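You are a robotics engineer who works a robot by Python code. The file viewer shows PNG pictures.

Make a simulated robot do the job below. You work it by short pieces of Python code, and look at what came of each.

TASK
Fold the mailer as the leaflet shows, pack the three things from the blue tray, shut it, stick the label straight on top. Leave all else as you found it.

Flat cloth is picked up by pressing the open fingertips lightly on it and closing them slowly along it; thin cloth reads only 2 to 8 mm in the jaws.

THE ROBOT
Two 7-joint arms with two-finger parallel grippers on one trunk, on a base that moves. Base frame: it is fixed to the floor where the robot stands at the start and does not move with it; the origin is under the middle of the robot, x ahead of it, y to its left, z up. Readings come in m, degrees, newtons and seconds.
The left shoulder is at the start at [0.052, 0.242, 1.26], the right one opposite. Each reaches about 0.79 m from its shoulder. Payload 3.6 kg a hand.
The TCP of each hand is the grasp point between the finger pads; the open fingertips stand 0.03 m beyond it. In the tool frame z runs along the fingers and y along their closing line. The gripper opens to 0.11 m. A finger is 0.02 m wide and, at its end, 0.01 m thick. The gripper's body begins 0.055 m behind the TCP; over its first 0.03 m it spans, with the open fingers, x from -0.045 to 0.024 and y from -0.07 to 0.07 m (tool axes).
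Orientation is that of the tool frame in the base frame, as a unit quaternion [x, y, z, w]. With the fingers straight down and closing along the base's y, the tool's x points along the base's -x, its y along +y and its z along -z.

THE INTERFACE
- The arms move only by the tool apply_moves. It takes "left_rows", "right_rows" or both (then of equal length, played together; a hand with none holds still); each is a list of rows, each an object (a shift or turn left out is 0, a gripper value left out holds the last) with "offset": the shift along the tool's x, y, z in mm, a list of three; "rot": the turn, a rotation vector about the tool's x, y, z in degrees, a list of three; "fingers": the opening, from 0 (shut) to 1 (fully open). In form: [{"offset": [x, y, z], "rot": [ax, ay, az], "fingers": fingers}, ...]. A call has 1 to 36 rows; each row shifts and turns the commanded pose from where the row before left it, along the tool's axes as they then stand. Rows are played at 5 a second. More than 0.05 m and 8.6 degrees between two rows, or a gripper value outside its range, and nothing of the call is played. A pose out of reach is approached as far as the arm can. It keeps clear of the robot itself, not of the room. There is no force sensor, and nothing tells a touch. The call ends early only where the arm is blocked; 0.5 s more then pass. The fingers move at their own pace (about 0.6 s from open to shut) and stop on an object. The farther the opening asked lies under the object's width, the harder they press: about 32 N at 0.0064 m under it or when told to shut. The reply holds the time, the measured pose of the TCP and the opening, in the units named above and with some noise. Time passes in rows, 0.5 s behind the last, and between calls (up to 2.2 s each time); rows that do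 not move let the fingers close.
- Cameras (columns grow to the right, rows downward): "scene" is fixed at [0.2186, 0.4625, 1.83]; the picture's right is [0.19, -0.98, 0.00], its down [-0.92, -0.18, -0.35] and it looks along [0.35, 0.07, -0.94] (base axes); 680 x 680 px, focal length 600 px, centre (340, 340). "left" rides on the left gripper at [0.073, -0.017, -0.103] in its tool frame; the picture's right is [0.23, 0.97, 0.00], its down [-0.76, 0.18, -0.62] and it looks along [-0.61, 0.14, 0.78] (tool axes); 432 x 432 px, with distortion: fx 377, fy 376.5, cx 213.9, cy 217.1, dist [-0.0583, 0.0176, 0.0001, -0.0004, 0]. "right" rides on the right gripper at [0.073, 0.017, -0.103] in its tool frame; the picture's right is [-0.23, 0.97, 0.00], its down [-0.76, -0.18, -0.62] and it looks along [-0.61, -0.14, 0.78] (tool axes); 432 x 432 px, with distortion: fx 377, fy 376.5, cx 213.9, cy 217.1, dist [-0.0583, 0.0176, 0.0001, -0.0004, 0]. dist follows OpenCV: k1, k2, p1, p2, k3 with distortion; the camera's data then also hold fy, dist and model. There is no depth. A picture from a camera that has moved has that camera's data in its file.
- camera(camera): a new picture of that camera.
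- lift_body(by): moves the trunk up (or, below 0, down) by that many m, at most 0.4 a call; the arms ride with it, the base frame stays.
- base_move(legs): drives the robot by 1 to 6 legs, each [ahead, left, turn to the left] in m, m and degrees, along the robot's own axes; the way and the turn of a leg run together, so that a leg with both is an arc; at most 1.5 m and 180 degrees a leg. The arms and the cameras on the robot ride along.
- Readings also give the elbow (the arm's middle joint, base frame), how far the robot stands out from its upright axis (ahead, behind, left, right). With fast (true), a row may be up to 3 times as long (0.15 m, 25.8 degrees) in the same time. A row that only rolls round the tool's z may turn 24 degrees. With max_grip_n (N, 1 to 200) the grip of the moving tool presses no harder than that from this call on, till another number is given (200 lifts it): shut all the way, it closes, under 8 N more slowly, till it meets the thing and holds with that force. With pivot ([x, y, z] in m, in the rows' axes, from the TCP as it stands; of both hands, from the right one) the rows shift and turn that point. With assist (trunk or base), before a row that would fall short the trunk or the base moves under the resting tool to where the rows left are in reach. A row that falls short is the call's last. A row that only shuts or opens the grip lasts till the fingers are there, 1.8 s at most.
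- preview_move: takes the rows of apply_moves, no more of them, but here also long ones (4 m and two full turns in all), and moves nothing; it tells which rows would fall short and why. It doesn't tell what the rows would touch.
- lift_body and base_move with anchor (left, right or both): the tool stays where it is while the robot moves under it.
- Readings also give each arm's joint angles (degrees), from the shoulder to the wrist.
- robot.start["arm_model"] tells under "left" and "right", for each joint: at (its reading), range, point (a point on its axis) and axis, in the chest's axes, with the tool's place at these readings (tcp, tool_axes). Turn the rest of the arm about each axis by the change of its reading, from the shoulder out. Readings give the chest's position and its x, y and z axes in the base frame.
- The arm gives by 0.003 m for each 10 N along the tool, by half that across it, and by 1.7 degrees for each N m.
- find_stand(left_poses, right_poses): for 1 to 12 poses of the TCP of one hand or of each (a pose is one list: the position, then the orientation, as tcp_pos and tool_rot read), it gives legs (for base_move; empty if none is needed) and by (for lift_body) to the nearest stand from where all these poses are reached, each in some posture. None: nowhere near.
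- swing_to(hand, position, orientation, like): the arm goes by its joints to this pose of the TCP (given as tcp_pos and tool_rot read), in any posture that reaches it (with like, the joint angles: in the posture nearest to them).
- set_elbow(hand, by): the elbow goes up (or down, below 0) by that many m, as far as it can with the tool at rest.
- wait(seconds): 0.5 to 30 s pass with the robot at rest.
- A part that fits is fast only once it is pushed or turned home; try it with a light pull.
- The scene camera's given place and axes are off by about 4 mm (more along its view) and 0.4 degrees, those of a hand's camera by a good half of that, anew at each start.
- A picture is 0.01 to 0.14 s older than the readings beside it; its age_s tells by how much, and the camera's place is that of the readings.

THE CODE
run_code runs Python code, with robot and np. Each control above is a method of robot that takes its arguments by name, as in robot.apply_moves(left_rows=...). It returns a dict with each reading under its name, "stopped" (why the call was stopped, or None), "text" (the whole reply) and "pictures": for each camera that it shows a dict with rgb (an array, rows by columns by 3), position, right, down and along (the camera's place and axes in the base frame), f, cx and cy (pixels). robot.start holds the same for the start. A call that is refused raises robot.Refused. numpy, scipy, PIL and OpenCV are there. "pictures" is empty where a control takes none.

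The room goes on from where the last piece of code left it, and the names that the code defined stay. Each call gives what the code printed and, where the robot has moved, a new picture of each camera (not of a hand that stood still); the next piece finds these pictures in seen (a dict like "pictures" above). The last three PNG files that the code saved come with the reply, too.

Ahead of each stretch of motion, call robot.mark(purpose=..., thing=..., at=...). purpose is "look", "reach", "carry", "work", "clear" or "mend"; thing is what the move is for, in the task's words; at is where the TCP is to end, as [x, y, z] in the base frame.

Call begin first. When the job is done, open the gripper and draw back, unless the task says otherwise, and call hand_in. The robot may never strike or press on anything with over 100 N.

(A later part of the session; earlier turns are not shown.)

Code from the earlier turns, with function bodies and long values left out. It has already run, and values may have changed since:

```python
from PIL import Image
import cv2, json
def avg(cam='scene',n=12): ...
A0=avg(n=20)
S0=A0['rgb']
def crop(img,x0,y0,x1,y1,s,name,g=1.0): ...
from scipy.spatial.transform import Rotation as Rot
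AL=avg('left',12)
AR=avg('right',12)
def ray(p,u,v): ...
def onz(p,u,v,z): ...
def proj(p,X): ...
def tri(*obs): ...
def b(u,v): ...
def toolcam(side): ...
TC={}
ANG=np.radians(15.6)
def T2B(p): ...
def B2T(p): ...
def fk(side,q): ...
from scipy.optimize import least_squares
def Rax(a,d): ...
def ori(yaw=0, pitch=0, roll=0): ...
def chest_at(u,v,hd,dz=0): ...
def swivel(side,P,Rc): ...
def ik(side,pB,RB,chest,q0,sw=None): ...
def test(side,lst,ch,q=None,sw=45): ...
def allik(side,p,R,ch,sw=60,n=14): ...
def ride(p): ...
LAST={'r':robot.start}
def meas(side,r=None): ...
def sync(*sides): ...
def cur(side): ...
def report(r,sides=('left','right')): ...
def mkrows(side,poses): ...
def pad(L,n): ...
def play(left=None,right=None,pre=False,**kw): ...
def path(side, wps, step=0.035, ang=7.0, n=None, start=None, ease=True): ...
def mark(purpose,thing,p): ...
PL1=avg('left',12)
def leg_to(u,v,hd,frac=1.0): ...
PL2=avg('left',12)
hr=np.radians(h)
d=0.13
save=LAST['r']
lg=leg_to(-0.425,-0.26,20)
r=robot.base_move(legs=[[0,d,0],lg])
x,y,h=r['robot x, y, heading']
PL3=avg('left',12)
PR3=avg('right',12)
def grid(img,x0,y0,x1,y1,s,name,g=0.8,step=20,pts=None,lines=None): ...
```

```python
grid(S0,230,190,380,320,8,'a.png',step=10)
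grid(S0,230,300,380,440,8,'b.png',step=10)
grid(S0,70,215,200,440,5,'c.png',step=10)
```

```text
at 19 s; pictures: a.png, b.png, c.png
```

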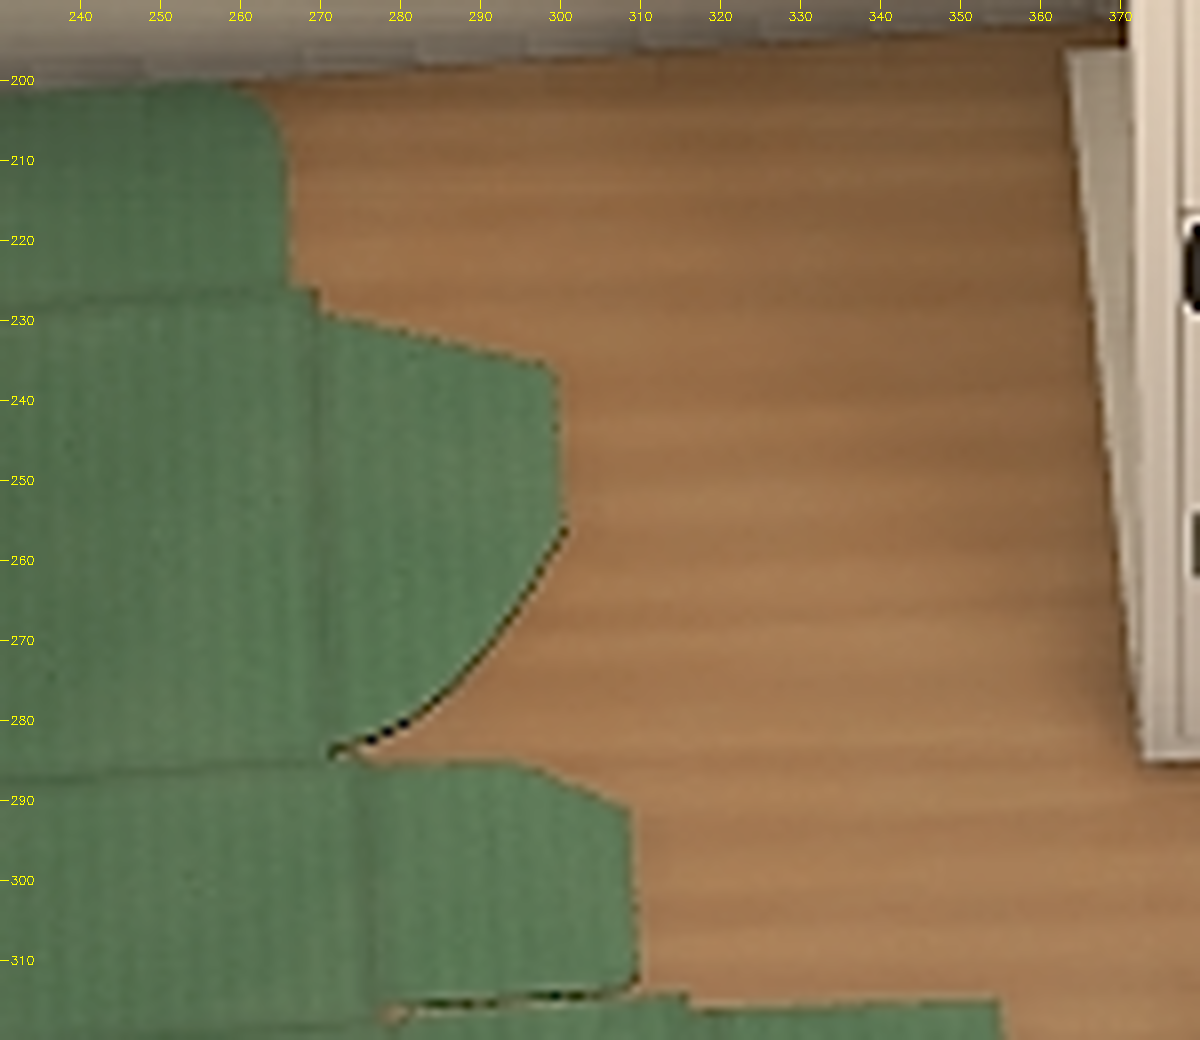

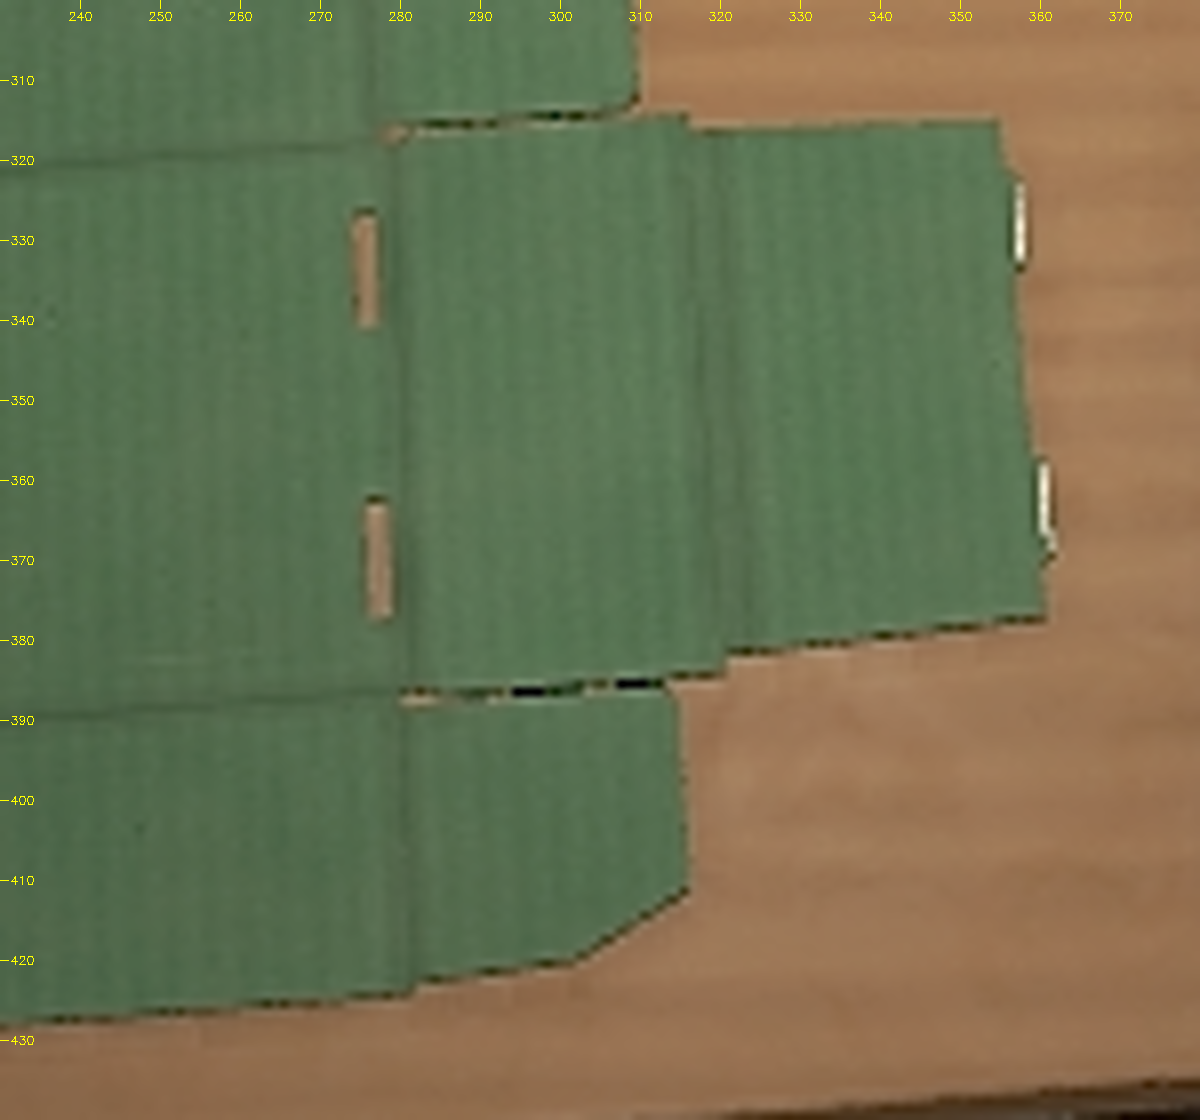

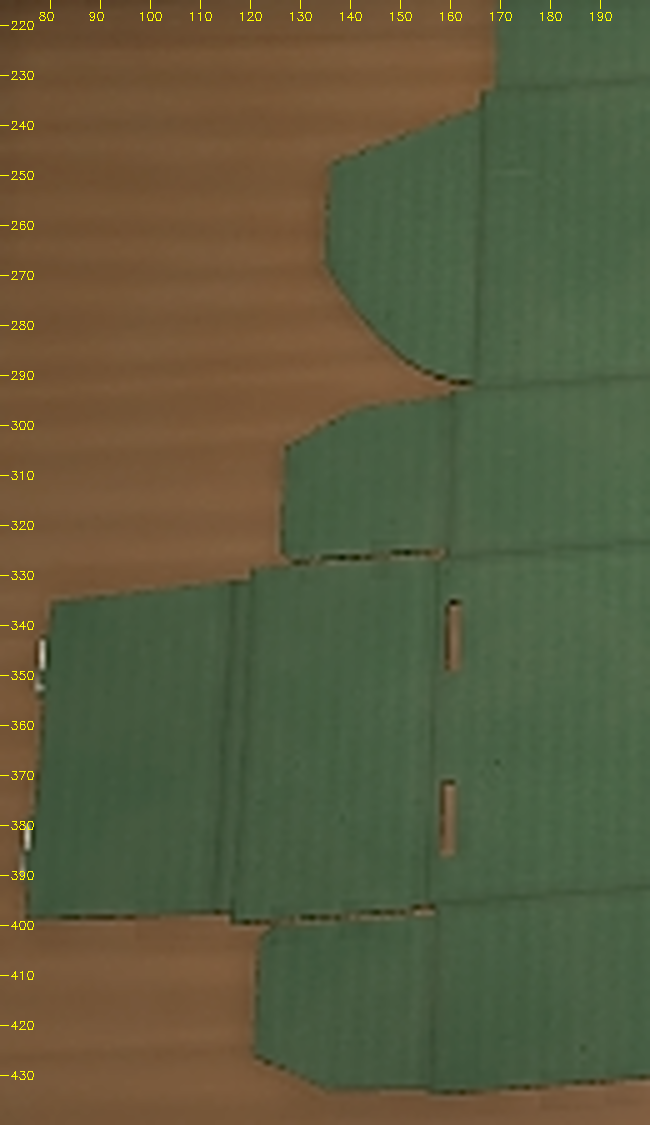

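```python
sa=lambda X,Y:(230+X/8,190+Y/8); sb=lambda X,Y:(230+X/8,300+Y/8); sc=lambda X,Y:(70+X/5,215+Y/5)
# name: (u,v) first guess in the blank frame; side +1 left, -1 right
BP=dict(s2f=(-.058,.243),s2b=(.058,.243),s1f=(-.065,.174),s1b=(.065,.174),earF=(-.11,.164),earB=(.11,.164),slotF=(-.033,.099),slotB=(.033,.099),cB=(.0655,.103),cF=(-.0655,.103),notch=(.13,.097),wingr=(.19,.154),wingf=(.23,.154),lid=(.252,.097),ftop=(-.129,.103))
OBS=[('S',A0,'lid',-1,sa(319,289)),('S',A0,'wingf',-1,sa(555,369)),('S',A0,'wingr',-1,sa(568,530)),('S',A0,'notch',-1,sa(328,754)),('S',A0,'earB',-1,sa(630,808)),
('S',A0,'s1b',-1,sb(688,114)),('S',A0,'s2b',-1,sb(999,120)),('S',A0,'s2f',-1,sb(1046,617)),('S',A0,'s1f',-1,sb(726,673)),('S',A0,'earF',-1,sb(690,888)),('S',A0,'ftop',-1,sb(415,990)),('S',A0,'slotB',-1,sb(365,268)),('S',A0,'slotF',-1,sb(378,558)),('S',A0,'cB',-1,sb(380,135)),('S',A0,'cF',-1,sb(400,697)),
('S',A0,'lid',1,sc(481,91)),('S',A0,'wingf',1,sc(330,162)),('S',A0,'wingr',1,sc(325,264)),('S',A0,'earB',1,sc(286,447)),('S',A0,'s1b',1,sc(250,569)),('S',A0,'s2b',1,sc(51,603)),('S',A0,'s2f',1,sc(26,916)),('S',A0,'s1f',1,sc(231,921)),('S',A0,'earF',1,sc(254,1054)),('S',A0,'slotB',1,sc(453,635)),('S',A0,'slotF',1,sc(448,818)),('S',A0,'ftop',1,sc(430,1092)),
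('R',PR3,'s2f',-1,(223.7,10.5)),('R',PR3,'s2b',-1,(102,115)),('R',PR3,'s1f',-1,(289.7,87.6)),('R',PR3,'s1b',-1,(157.7,180.3)),('R',PR3,'earF',-1,(354,59.3)),('R',PR3,'earB',-1,(129.3,214.2)),('R',PR3,'slotF',-1,(303,177.7)),('R',PR3,'slotB',-1,(238.3,216)),('R',PR3,'cB',-1,(208,229)),('R',PR3,'cF',-1,(334,153)),('R',PR3,'notch',-1,(162.3,264.3)),('R',PR3,'wingr',-1,(85.7,256.5)),('R',PR3,'ftop',-1,(409.3,108.3)),
('L',PL3,'cB',-1,(47.3,53.7)),('L',PL3,'cB',1,(312.3,113)),('L',PL3,'slotB',1,(326.7,83)),('L',PL3,'notch',1,(276,156.3)),('L',PL3,'wingr',1,(307,193)),('L',PL3,'wingf',1,(293.3,210.7)),('L',PL3,'lid',1,(243,212)),('L',PL3,'lid',-1,(83.3,182.7)),('L',PL3,'s1b',1,(389,130.3)),('L',PL3,'earB',1,(352.7,157.7)),
('L',PL2,'s2b',-1,(371.3,132.3)),('L',PL2,'s2f',-1,(408.5,3.8)),('L',AL,'ftop',1,(317.3,275))]
FREE=dict(prn=[('R',AR,(292.9,213.7)),('S',A0,(582.5,389.5)),('L',PL1,(235,101))],lab=[('R',AR,(260.9,257.1)),('S',A0,(619.2,395)),('L',PL1,(176,156.5))],leaf=[('L',PL2,(321.3,171)),('S',A0,sa(1143,758))])
TIPS={'L':[((.01,.055,.03),(355.7,159.0)),((-.01,.055,.03),(335.4,196.7)),((.01,-.055,.03),(76.1,99.3)),((-.01,-.055,.03),(76.7,145.4))],
      'R':[((.01,.055,.03),(353.3,107)),((-.01,.055,.03),(353.5,152)),((.01,-.055,.03),(75.3,166)),((-.01,-.055,.03),(94,202))]}
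for k,s_ in (('L',-1),('R',1)):
    c=TC['left' if k=='L' else 'right']; al=np.array([-0.607,-0.1415*s_,0.782]); al/=np.linalg.norm(al); rt=np.array([-0.227*s_,0.974,0.0]); rt-=al*(rt@al); rt/=np.linalg.norm(rt); c.update(along=al,right=rt,down=np.cross(al,rt))
def corr(p,x):
    M=np.array([p['right'],p['down'],p['along']]).T; q=dict(p); M2=M@Rot.from_rotvec(np.radians(x[3:6])).as_matrix()
    q['position']=np.array(p['position'])+M@x[:3]/1000; q['right'],q['down'],q['along']=M2.T; return q
names=list(BP); fn=list(FREE)
def unpack(x):
    X={'S':x[0:6],'L':x[6:12],'R':x[12:18]}; pose=x[18:22]; bp=x[22:22+2*len(names)].reshape(-1,2); fr=x[22+2*len(names):].reshape(-1,3); return X,pose,bp,fr
def res(x,show=False):
    X,pose,bp,fr=unpack(x); out=[]
    for c,p,nm,sd,uv in OBS:
        u,v=bp[names.index(nm)]; Pw=T2B(Rax('z',pose[3])@[u,sd*v,0]+pose[:3]); e=proj(corr(p,X[c]),Pw)[0]-uv; out+=list(e/(0.35 if c=='S' else 0.7))
        if show and np.abs(e).max()>0.8: print(c,nm,sd,e.round(1))
    for i,nm in enumerate(fn):
        for c,p,uv in FREE[nm]:
            e=proj(corr(p,X[c]),fr[i])[0]-uv; out+=list(e/1.5)
            if show: print(nm,c,e.round(1))
    for c in 'LR':
        for P_,uv in TIPS[c]:
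            e=proj(corr(TC['left' if c=='L' else 'right'],X[c]),np.array(P_))[0]-uv; out+=list(e/1.5)
            if show: print('tip',c,e.round(1))
    out+=list(X['S']/[4,4,7,.4,.4,.4])+list(X['L']/[2,2,3,.3,.3,.3])+list(X['R']/[2,2,3,.3,.3,.3])+[(bp[names.index('slotF')][0]+bp[names.index('slotB')][0])/1e-4]
    return np.array(out)
x0=np.r_[np.zeros(22),np.array([BP[n] for n in names]).ravel(),[.567,.118,.84,.545,.086,.917,.7,.5,.84]]
sol=least_squares(res,x0,loss='soft_l1',x_scale='jac'); X,pose,bp,fr=unpack(sol.x); res(sol.x,True); print(X,pose,sol.cost)
cov=np.linalg.inv(sol.jac.T@sol.jac); print(np.sqrt(np.diag(cov))[:22])
for n,b_ in zip(names,bp): print(n,(b_*1000).round(1),end='; ')
print([B2T(f) for f in fr])
```

```text
L slotB 1 [-0.3 -0.8]
L earB 1 [-1.8  0.4]
L ftop 1 [ 1.1 -0.3]
prn R [ 0.5 -0.6]
prn S [-0.4 -0.6]
prn L [-0.8  0.2]
lab R [0.6 0.3]
lab S [ 0.2 -0.3]
lab L [-0.5 -0.5]
leaf L [-0.1  0. ]
leaf S [-0.2  0.1]
tip L [-1.6 -0.5]
tip L [-1.4  0.7]
tip L [1.5 0.4]
tip L [0.5 1.6]
tip R [-0.  -1.4]
tip R [0.2 0.8]
tip R [ 0.1 -1.5]
tip R [1.7 1. ]
{'S': array([-3.9407, -0.1079,  7.8797,  0.0553, -0.4096,  0.0582]), 'L': array([-0.2453,  1.9798,  0.1576,  0.1134, -0.3891,  0.0835]), 'R': array([ 0.6737, -1.0434,  0.7661, -0.0916, -0.0997, -0.0621])} [ 0.0059  0.0125 -0.0089 -0.0754] 22.709153501682472
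[2.997  3.0961 1.8869 0.1721 0.161  0.1047 0.7801 0.6113 0.746  0.1599 0.1956 0.1176 0.716  0.7272 0.7448 0.1885 0.2004 0.1389 0.0008 0.0007 0.0009 0.1043]
s2f [-58.4 244.7]; s2b [ 57.7 244.8]; s1f [-65.3 174.8]; s1b [ 65.3 175. ]; earF [-111.9  164.4]; earB [111.3 164.7]; slotF [-33.9 101.5]; slotB [ 33.9 101.7]; cB [ 66.3 105.6]; cF [-65.7 105.5]; notch [131.7  97.3]; wingr [185.1 153.8]; wingf [227.8 153.8]; lid [254.1  98.1]; ftop [-129.5  105.1]; [array([-0.1033, -0.6074, -0.0099]), array([-0.136 , -0.632 ,  0.0636]), array([ 0.1211, -0.2695, -0.0093])]
at 19 s; pictures: none, as the robot has not moved
```

```python
XC={'scene':X['S'],'left':X['L'],'right':X['R']}
C0=T2B(pose[:3]+[0,0,-0.0015]); ANG+=np.radians(pose[3]); RT=Rot.from_euler('z',ANG).as_matrix(); ZT=C0[2]; print(C0,np.degrees(ANG))
def get(cam,n=8): return corr(avg(cam,n),XC[cam])
def projT(p,P): return proj(p,np.atleast_2d(P)@RT.T+C0)
def onw(p,u,v,w=0.0015): return B2T(onz(p,u,v,ZT+w))
def triT(*o): X_,e=tri(*o); return B2T(X_),e
def ortho(p,u0,u1,v0,v1,w=0.0015,s=4,name=None,g=0.8,step=10):
    # top view, up = +u, left = +v; mm
    U,V=np.meshgrid(np.arange(u1,u0,-1/s)-0.5/s,np.arange(v1,v0,-1/s)-0.5/s,indexing='ij'); P=np.c_[U.ravel()/1000,V.ravel()/1000,np.full(U.size,w)]
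    uv=projT(p,P)-0.5; im=cv2.remap(p['rgb'],uv[:,0].reshape(U.shape).astype(np.float32),uv[:,1].reshape(U.shape).astype(np.float32),cv2.INTER_CUBIC)
    im=(255*(im/255.)**g).astype(np.uint8)
    for u in range(int(np.ceil(u0/step))*step,int(u1),step):
        Y=int((u1-u)*s); cv2.line(im,(0,Y),(8,Y),(255,255,0),1); cv2.putText(im,str(u),(10,Y+4),0,0.35,(255,255,0),1)
    for v in range(int(np.ceil(v0/step))*step,int(v1),step):
        X_=int((v1-v)*s); cv2.line(im,(X_,0),(X_,8),(255,255,0),1); cv2.putText(im,str(v),(X_-14,20),0,0.35,(255,255,0),1)
    if name: Image.fromarray(im).save(name)
    return im
cS0=corr(A0,XC['scene']); cL3=corr(PL3,XC['left']); cR3=corr(PR3,XC['right'])
ortho(cR3,-140,140,-260,-80,s=5,name='a.png'); ortho(cS0,-180,330,-320,330,s=2,name='b.png',step=20)
for (u,v) in [(34,461),(340,440),(680,411),(58,213),(360,195)]: print('table',onw(cS0,u,v,0))
```

```text
[0.5163 0.7493 0.8296] 15.52455840155318
table [-0.1598  0.3049  0.    ]
table [-0.164  -0.2008  0.    ]
table [-0.1592 -0.7758  0.    ]
table [0.3167 0.308  0.    ]
table [ 0.3105 -0.2758  0.    ]
at 19 s; pictures: a.png, b.png
```

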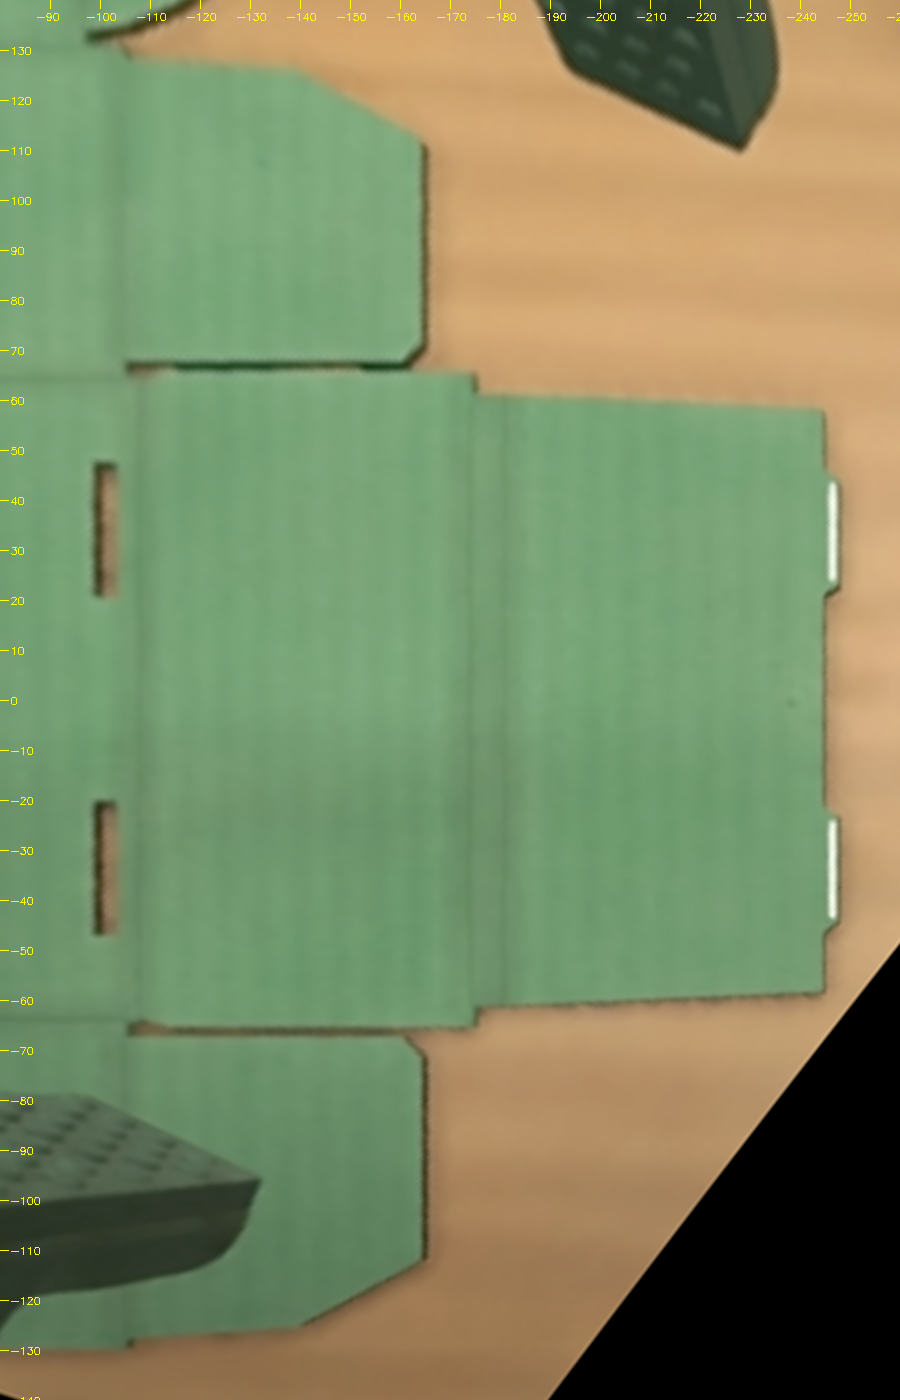

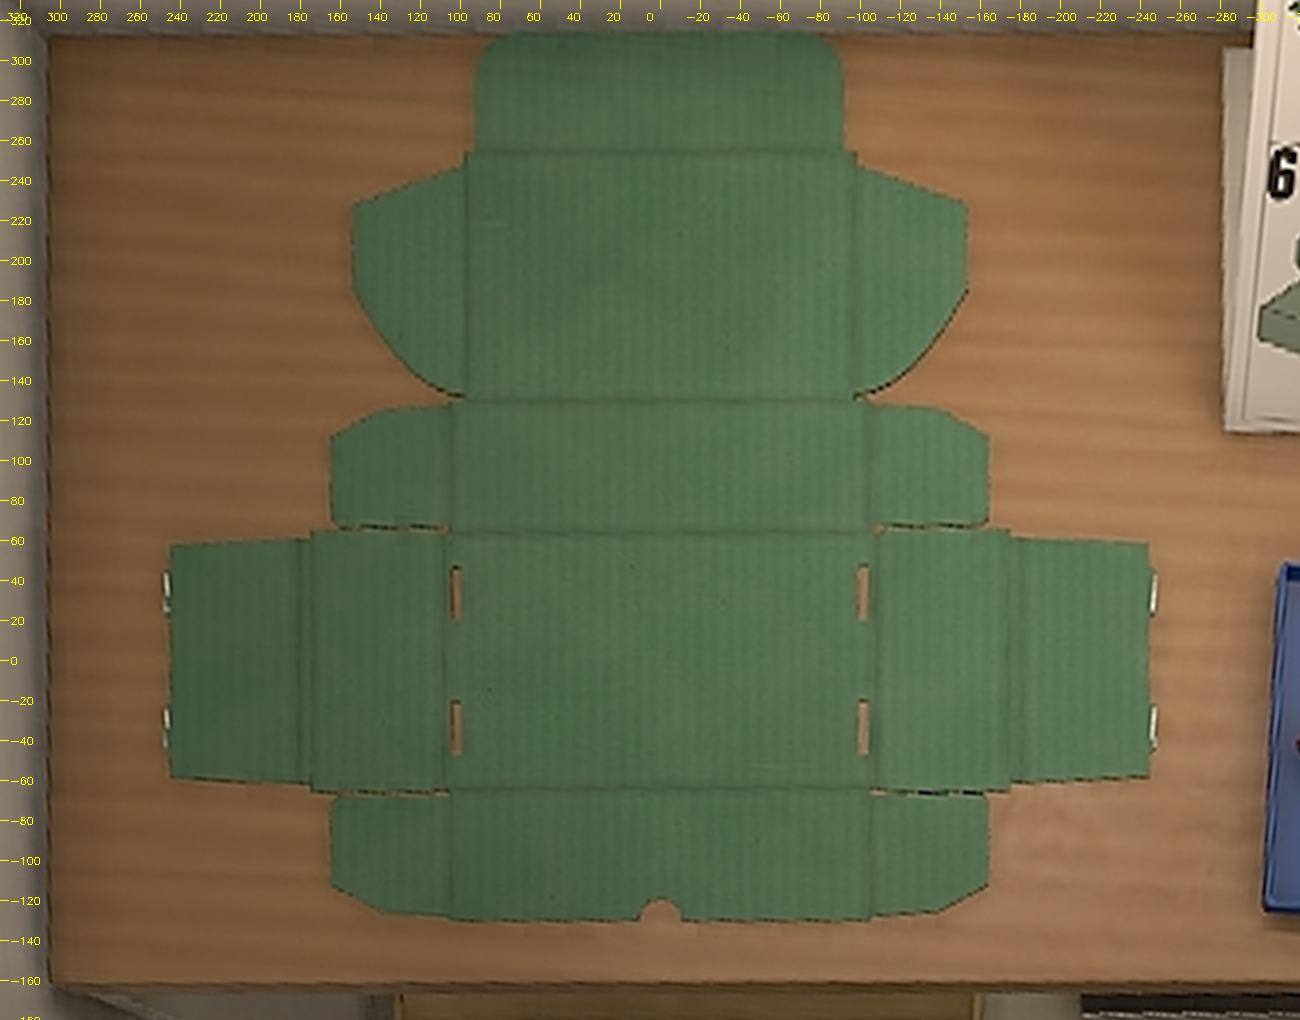

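```python
def tcp_for(pt,R,loc): return np.array(pt,float)-R@np.array(loc,float)
RP=ori(0,25); LOCP=[0.01,0,0.03]
pin0=tcp_for([-0.015,0.03,0.0015-0.0022],RP,LOCP)
mark('reach','mailer',pin0)
L=path('left',[(pin0+[0,0,0.02],RP)],step=0.035)
L+=[(pin0+[0,0,0.009],RP,1),(pin0+[0,0,0.003],RP,1),(pin0,RP,1)]
RH=ori(90,0,2)
Rr=path('right',[([0.115,-0.135,0.10],RH)],n=len(L))
print(len(L),len(Rr)); play(left=L,right=Rr,pre=True)
r=play(left=L,right=Rr)
```

```text
8 8
every row is in reach
t 20.8 stopped: None
  left tcp [-0.0193  0.0285  0.0352] err mm [-0.7 -1.5  4.5] deg [ 0.  -0.2  0.1] w 0.11 elbow [-0.365  0.142  0.182] q [ 32  28 -46 101  54 -91  54]
  right tcp [ 0.1145 -0.1345  0.1005] err mm [-0.5  0.5  0.5] deg [-0.3  0.2 -0.2] w 0.1102 elbow [-0.039 -0.375  0.278] q [  64    2  -53   55   87 -120   11]
at 21 s; pictures: scene, right, left
```

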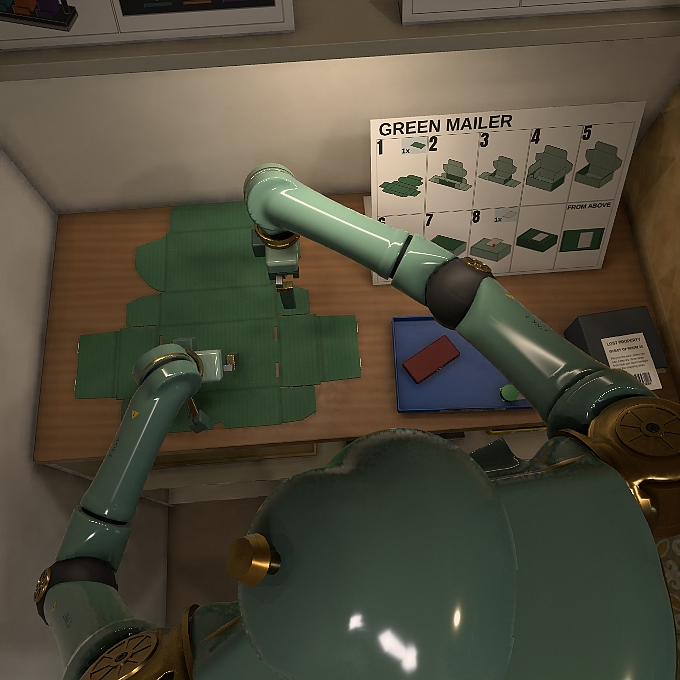

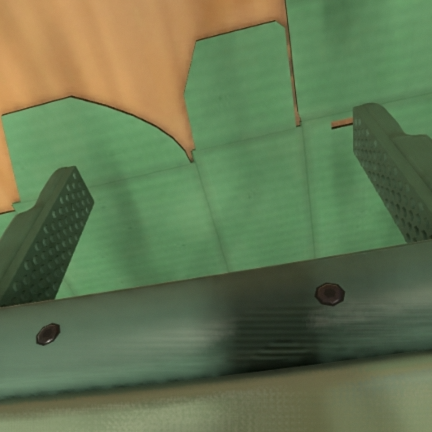

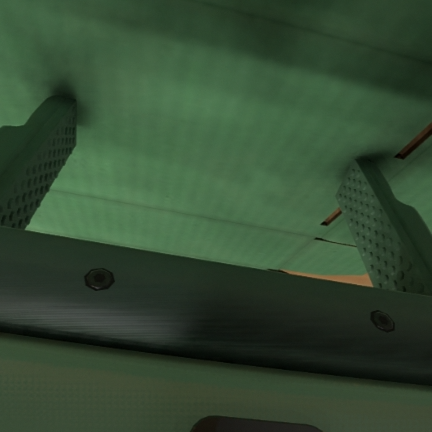

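```python
# folding model of the blank, mm; hinges about the card's top face
def Hm(pt,ax,deg):
    M=np.eye(4); R=Rot.from_rotvec(np.array(ax,float)*np.radians(deg)).as_matrix(); M[:3,:3]=R; M[:3,3]=np.array(pt)-R@np.array(pt); return M
def mirror(P): return [(u,-v) for u,v in P]
POLY={'base':[(-64.2,-107.7),(64.2,-107.7),(64.2,107.7),(-64.2,107.7)],
'front':[(-64.2,-104.5),(-129.7,-105),(-129.7,-10),(-120,0),(-129.7,10),(-129.7,105),(-64.2,104.5)],
'back':[(64.2,-104.5),(130,-104.5),(130,104.5),(64.2,104.5)],
'lid':[(130,-97),(254,-98),(254,98),(130,97)],
'tuck':[(254,-92),(298,-92),(309,-88),(314,-77),(314,77),(309,88),(298,92),(254,92)]}
half={'earF':[(-67,104.5),(-67,161),(-71,164.5),(-112,164.5),(-125,140),(-127.7,104.5)],'earB':[(67.5,104.5),(67.5,161),(71,164.5),(111.5,164.5),(125.5,140),(128,104.5)],
'out':[(-64.2,107.7),(-65.3,113),(-65.3,174.5),(65.3,174.5),(65.3,113),(64.2,107.7)],'sp':[(-61.3,174),(-61.2,180.7),(61.2,180.7),(61.3,174)],
'inn':[(-61.2,180.7),(-58,245),(-46,245),(-44,248),(-23,248),(-21,245),(21,245),(23,248),(44,248),(46,245),(58,245),(61.2,180.7)],
'wing':[(132.5,97),(135,111),(143,124),(160,139),(185,154),(228,154),(247,97)],'slotF':[(-47,99),(-47,104),(-20.5,104),(-20.5,99)],'slotB':[(47,99),(47,104),(20.5,104),(20.5,99)]}
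for k,v in half.items(): POLY[k+'L']=v; POLY[k+'R']=mirror(v)
HZ=0.75
def frames(B):
    g=lambda k:B.get(k,0.0); F={}
    M=np.eye(4); M[:3,:3]=Rax('z',g('yaw'))@Rax('y',g('pit'))@Rax('x',g('rol')); M[:3,3]=[g('u'),g('v'),g('w')]; F['base']=M
    F['front']=M@Hm([-64.2,0,HZ],[0,1,0],g('front')); F['back']=M@Hm([64.2,0,HZ],[0,-1,0],g('back'))
    F['lid']=F['back']@Hm([130,0,HZ],[0,-1,0],g('lid')); F['tuck']=F['lid']@Hm([254,0,HZ],[0,-1,0],g('tuck'))
    for n,s in (('L',1),('R',-1)):
        H=lambda v,k:Hm([0,s*v,HZ],[s,0,0],g(k+n))
        F['earF'+n]=F['front']@H(104.5,'earF'); F['earB'+n]=F['back']@H(104.5,'earB'); F['wing'+n]=F['lid']@H(97,'wing')
        F['out'+n]=M@H(107.7,'out'); F['sp'+n]=F['out'+n]@H(174,'sp'); F['inn'+n]=F['sp'+n]@H(180.7,'inn'); F['slotF'+n]=F['slotB'+n]=M
    return F
def pt(B,part,u,v,z=1.5): return (frames(B)[part]@[u,v,z,1])[:3]/1000
def outlines(B,parts=None,z=1.5):
    F=frames(B); O={}
    for k,P in POLY.items():
        if parts and k not in parts: continue
        P=np.array(P+[P[0]],float); Q=np.vstack([np.linspace(a,b,5) for a,b in zip(P[:-1],P[1:])]); O[k]=(np.c_[Q,np.full(len(Q),z),np.ones(len(Q))]@F[k].T)[:,:3]/1000
    return O
def over(p,B,name,box=None,s=2.5,parts=None,g=0.75,pts=None):
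    h=p['rgb'].shape[0]; box=box or ((0,0,432,330) if h==432 else (50,130,400,470)); Ls=[]
    for k,Q in (outlines(B,parts).items() if B is not None else []):
        zc=(Q@RT.T+C0-p['position'])@p['along']; uv=projT(p,Q); 
        rr=np.linalg.norm(Q@RT.T+C0-p['position'],axis=1); uv[(zc<0.02)|(zc/rr<0.6)]=9999; Ls.append(uv)
    grid(p['rgb'],*box,s,name,g=g,lines=Ls,pts=None if pts is None else projT(p,pts))
PL4=get('left'); PR4=get('right')
over(PL4,{},'a.png',s=3,box=(0,0,432,300)); over(PR4,{},'b.png',s=3,box=(0,0,432,300))
def ontool(side,u,v,ax,val):
    o,d=ray(corr(TC[side],XC[side]),u,v); return (o+d*(val-o[ax])/d[ax])*1000
for uv in [(76.1,99.3),(67,97.7),(57,95),(47,98),(35,111),(25,125),(3,126)]: print(uv,ontool('left',*uv,0,0.01).round(1))
for uv in [(355.7,159),(362,160),(368,161),(376,167),(395,198),(412,207)]: print(uv,ontool('left',*uv,0,0.01).round(1))
```

```text
(76.1, 99.3) [ 10.  -55.6  30.1]
(67, 97.7) [ 10.  -58.8  29.9]
(57, 95) [ 10.  -62.6  30.5]
(47, 98) [ 10.  -64.8  26.3]
(35, 111) [ 10.  -64.7  14.7]
(25, 125) [ 10.  -63.8   4.2]
(3, 126) [ 10.  -69.2   1. ]
(355.7, 159) [10.  55.7 29.8]
(362, 160) [10.  58.6 30.2]
(368, 161) [10.  61.4 30.5]
(376, 167) [10.  63.6 26.6]
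(395, 198) [10.  63.2  4.9]
(412, 207) [10.  68.4  1.1]
at 21 s; pictures: a.png, b.png
```

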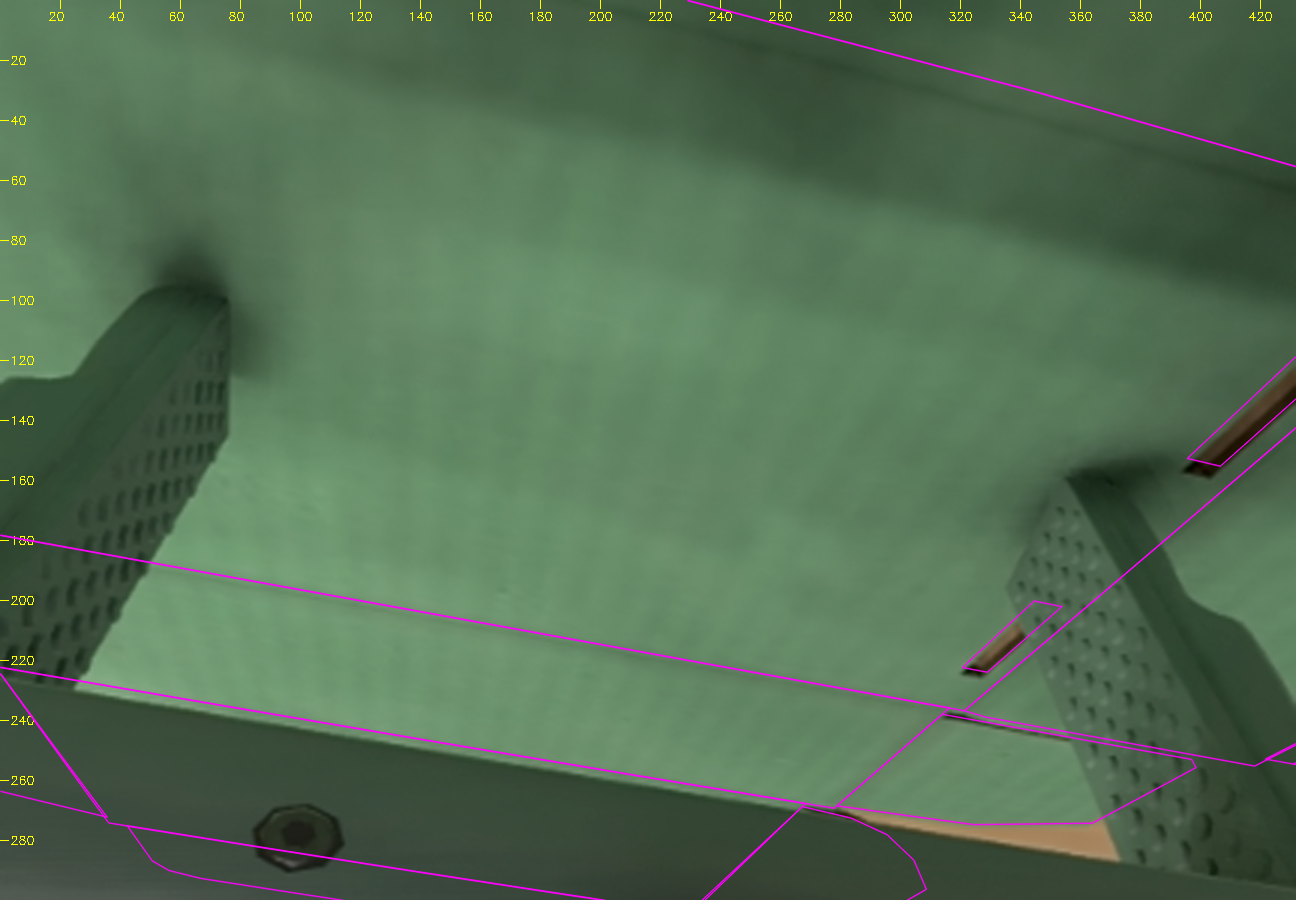

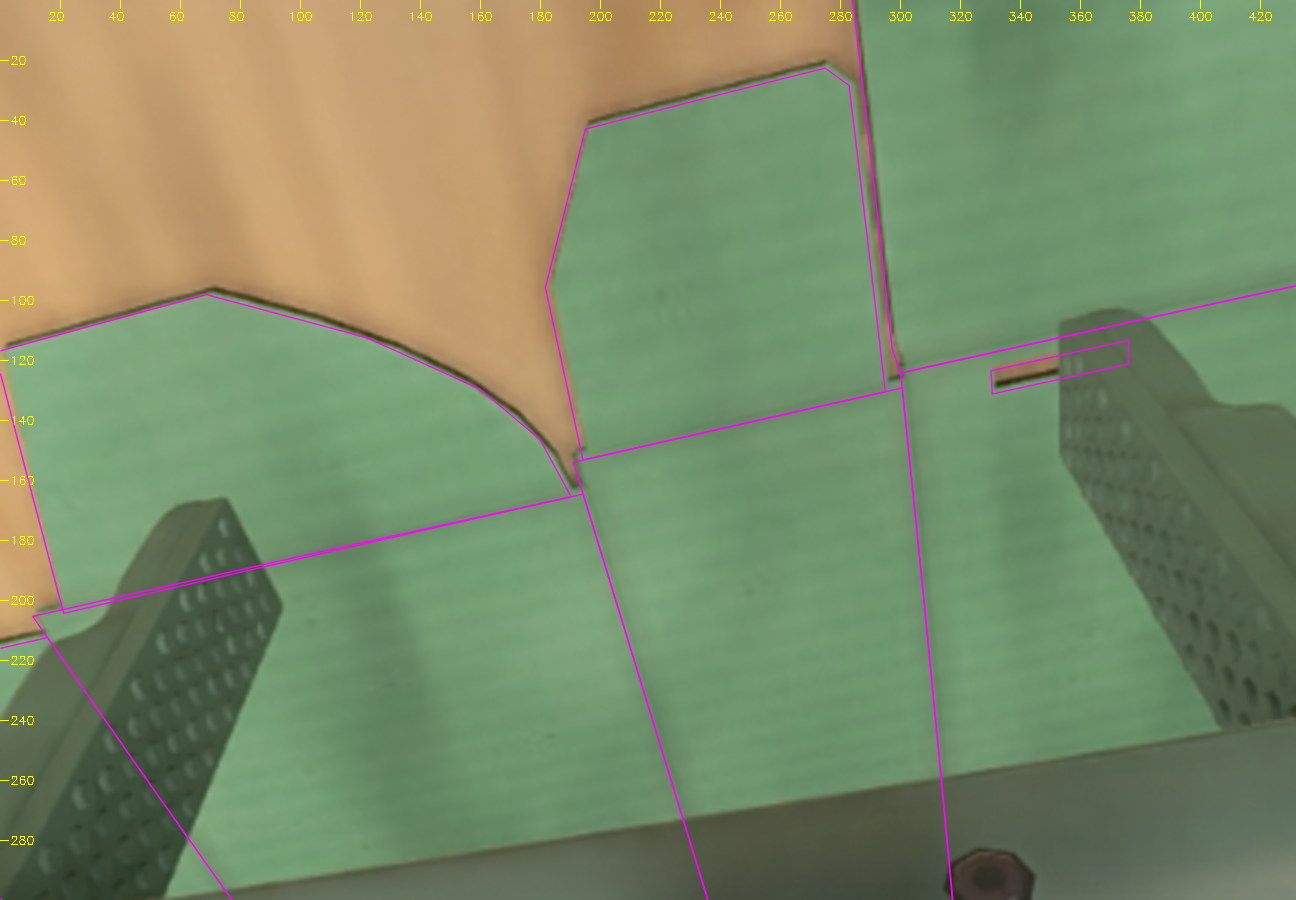

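```python
C0=C0+[0,0,0.0018]; ZT=C0[2]
p,R=cur('left'); print(p)
tg=p+[-0.070,-0.012,0.001]
mark('work','mailer',tg)
L=path('left',[(tg,R)],step=0.015)
r=play(left=L)
PR5=get('right'); PS5=get('scene'); B={'u':-70,'v':-12}
over(PR5,B,'b.png',s=3,box=(0,0,432,300)); over(PS5,B,'a.png',s=3)
```

```text
[-0.0186  0.03    0.0289]
t 22.5 stopped: None
  left tcp [-0.0869  0.0175  0.0332] err mm [ 1.7 -0.5  3.3] deg [-0.  -0.5  0.2] w 0.1097 elbow [-0.421  0.158  0.175] q [ 23  35 -46 116  51 -94  61]
  right tcp [ 0.1147 -0.1344  0.0987] err mm [-0.3  0.6  0.5] deg [-0.2 -0.  -0.2] w 0.1102 elbow [-0.039 -0.373  0.277] q [  64    2  -53   55   87 -120   12]
at 23 s; pictures: scene, left, b.png, a.png
```

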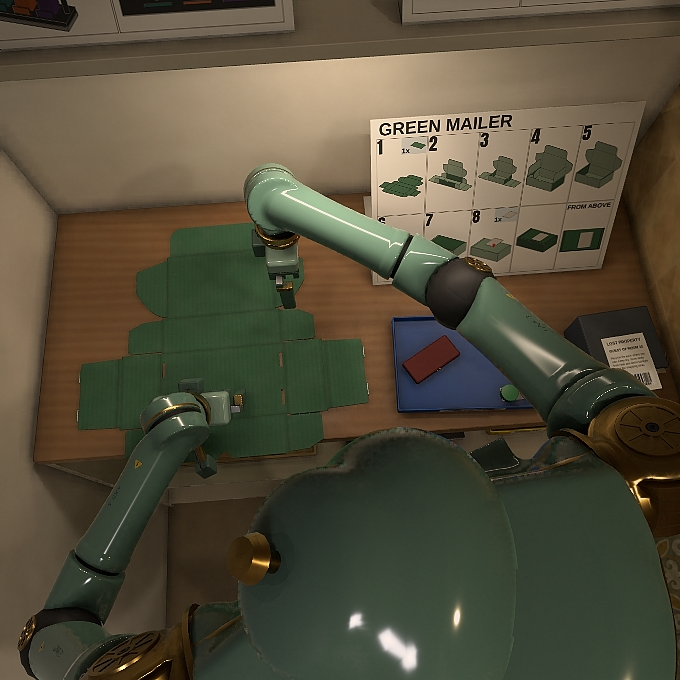

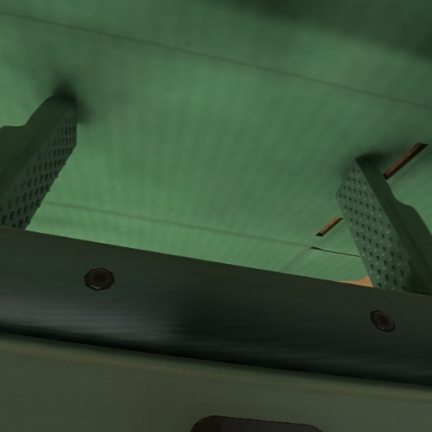

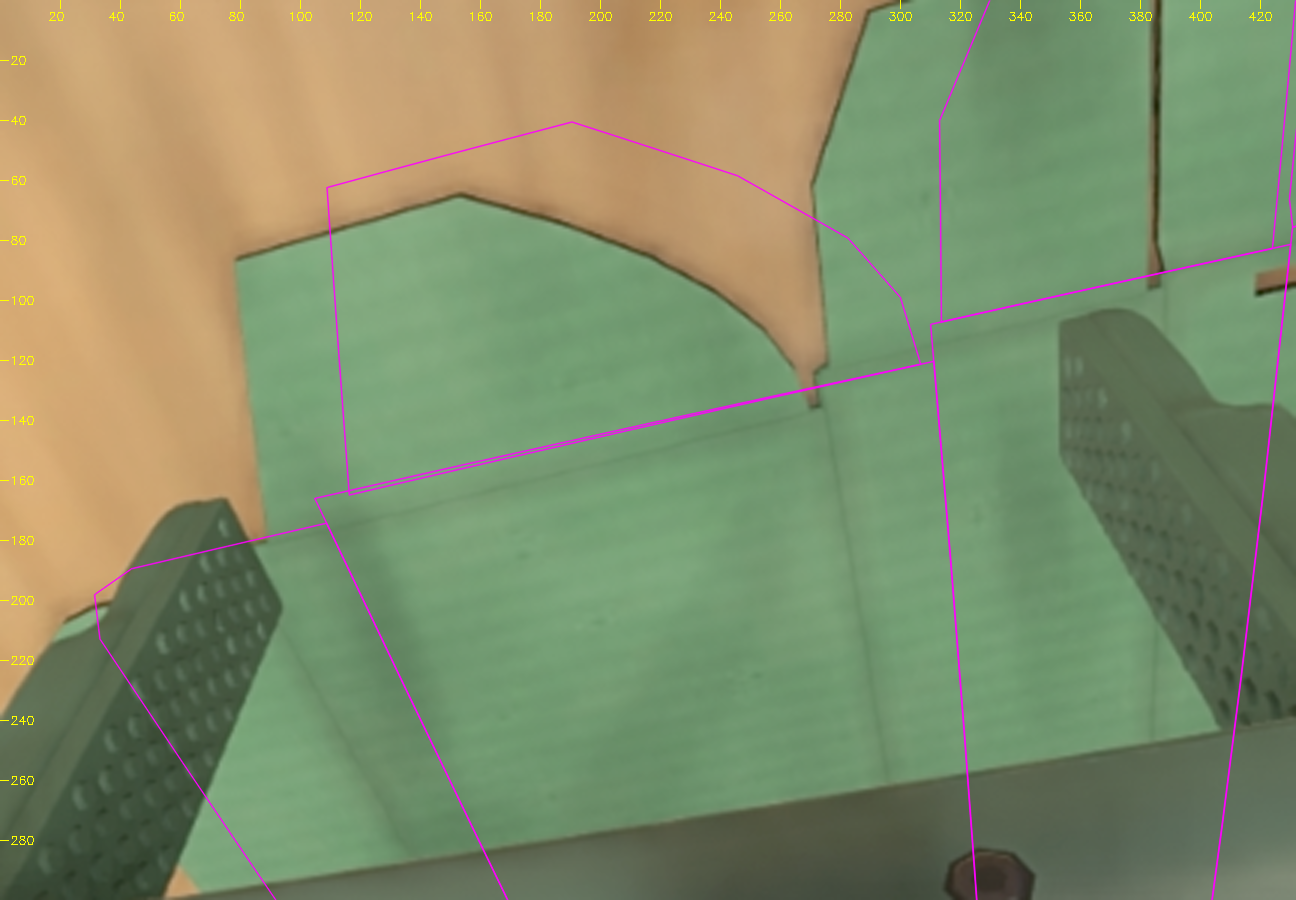

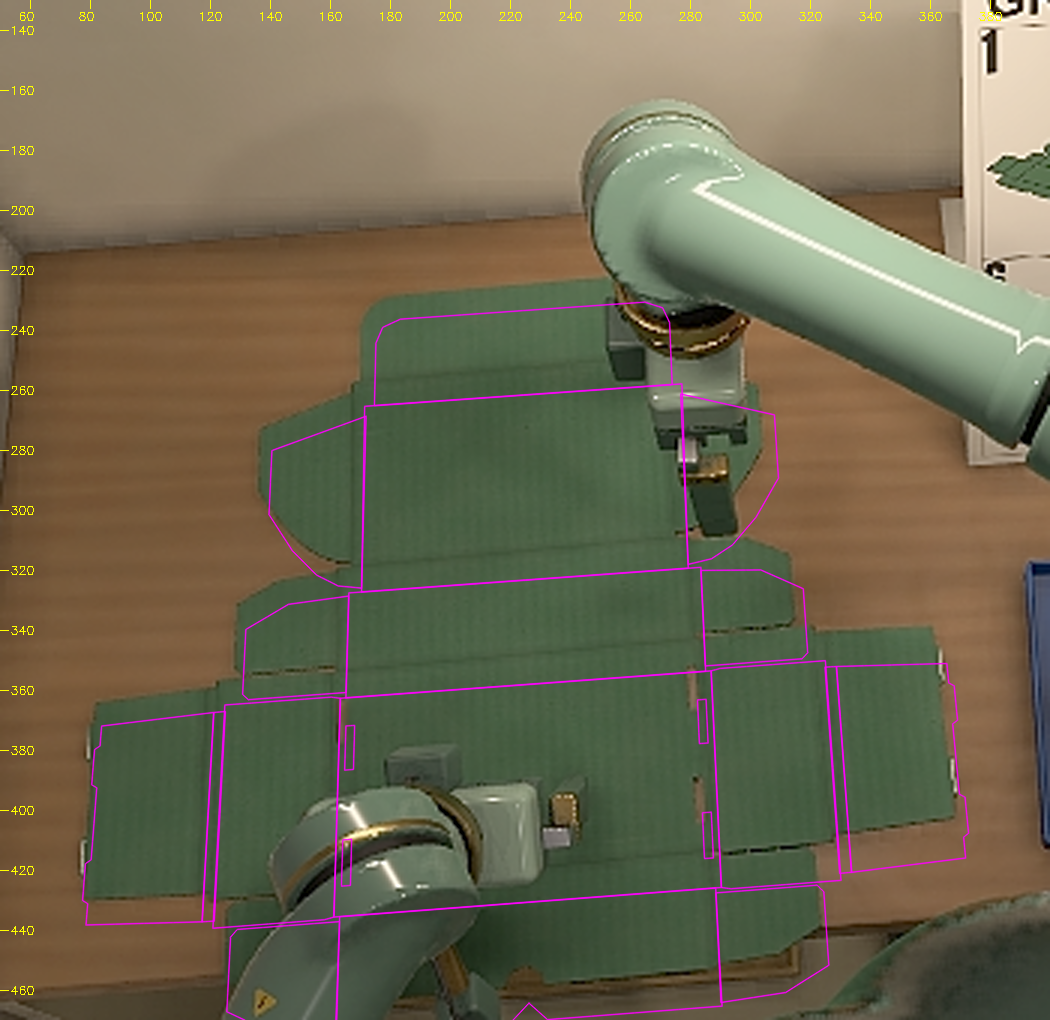

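```python
def fit(B,free,obs,show=True,prior=None):
    def f(x):
        Bx=dict(B,**dict(zip(free,x))); F=frames(Bx); o=[]
        for p,part,uv,px in obs:
            z=uv[2] if len(uv)>2 else 1.5
            o+=list(projT(p,(F[part]@[uv[0],uv[1],z,1])[:3]/1000)[0]-px)
        return np.r_[o,[(x[i]-B.get(k,0))*(prior or {}).get(k,0.01) for i,k in enumerate(free)]]
    s=least_squares(f,[B.get(k,0.) for k in free],loss='soft_l1'); Bn=dict(B,**{k:round(float(v),2) for k,v in zip(free,s.x)})
    if show: print({k:Bn[k] for k in free},'res',s.fun[:2*len(obs)].round(1))
    return Bn
B=fit(B,['u','v','yaw'],[(PR5,'wingR',(228,-154),(78.5,86.8)),(PR5,'wingR',(185,-154),(153.5,65.5)),(PR5,'lid',(132.5,-97),(269.5,135.8)),(PR5,'earBR',(125.5,-140),(270.8,62)),(PR5,'earBR',(67.5,-104.5),(382.5,96.3)),(PR5,'wingR',(247,-97.5),(89.3,180.5))])
B2=fit(B,['u','v','yaw'],[(PS5,'innL',(58,245),(50+95/3,130+703/3)),(PS5,'innL',(-58,245),(50+83/3,130+898/3)),(PS5,'innR',(58,-245),(50+933/3,130+627/3)),(PS5,'innR',(-58,-245),(50+957/3,130+817/3)),(PS5,'lid',(254,98),(50+352/3,130+381/3))])
over(PR5,B,'b.png',s=3,box=(0,0,432,300)); over(PS5,B,'a.png',s=3)
print(pt(B,'lid',254,-98),pt(B,'lid',254,-92))
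```

```text
{'u': -51.12, 'v': -9.76, 'yaw': 1.27} res [-3.7  0.2 -1.8 -1.1  2.   1.7  0.4 -1.5  2.2  1.5 -0.2  1.6]
{'u': -50.9, 'v': -8.27, 'yaw': 1.01} res [-0.1 -0.4 -0.1  0.2  0.5 -0.3 -0.2  0.1 -0.1  0.3]
[ 0.205  -0.1021  0.0015] [ 0.2049 -0.0961  0.0015]
at 23 s; pictures: b.png, a.png
```

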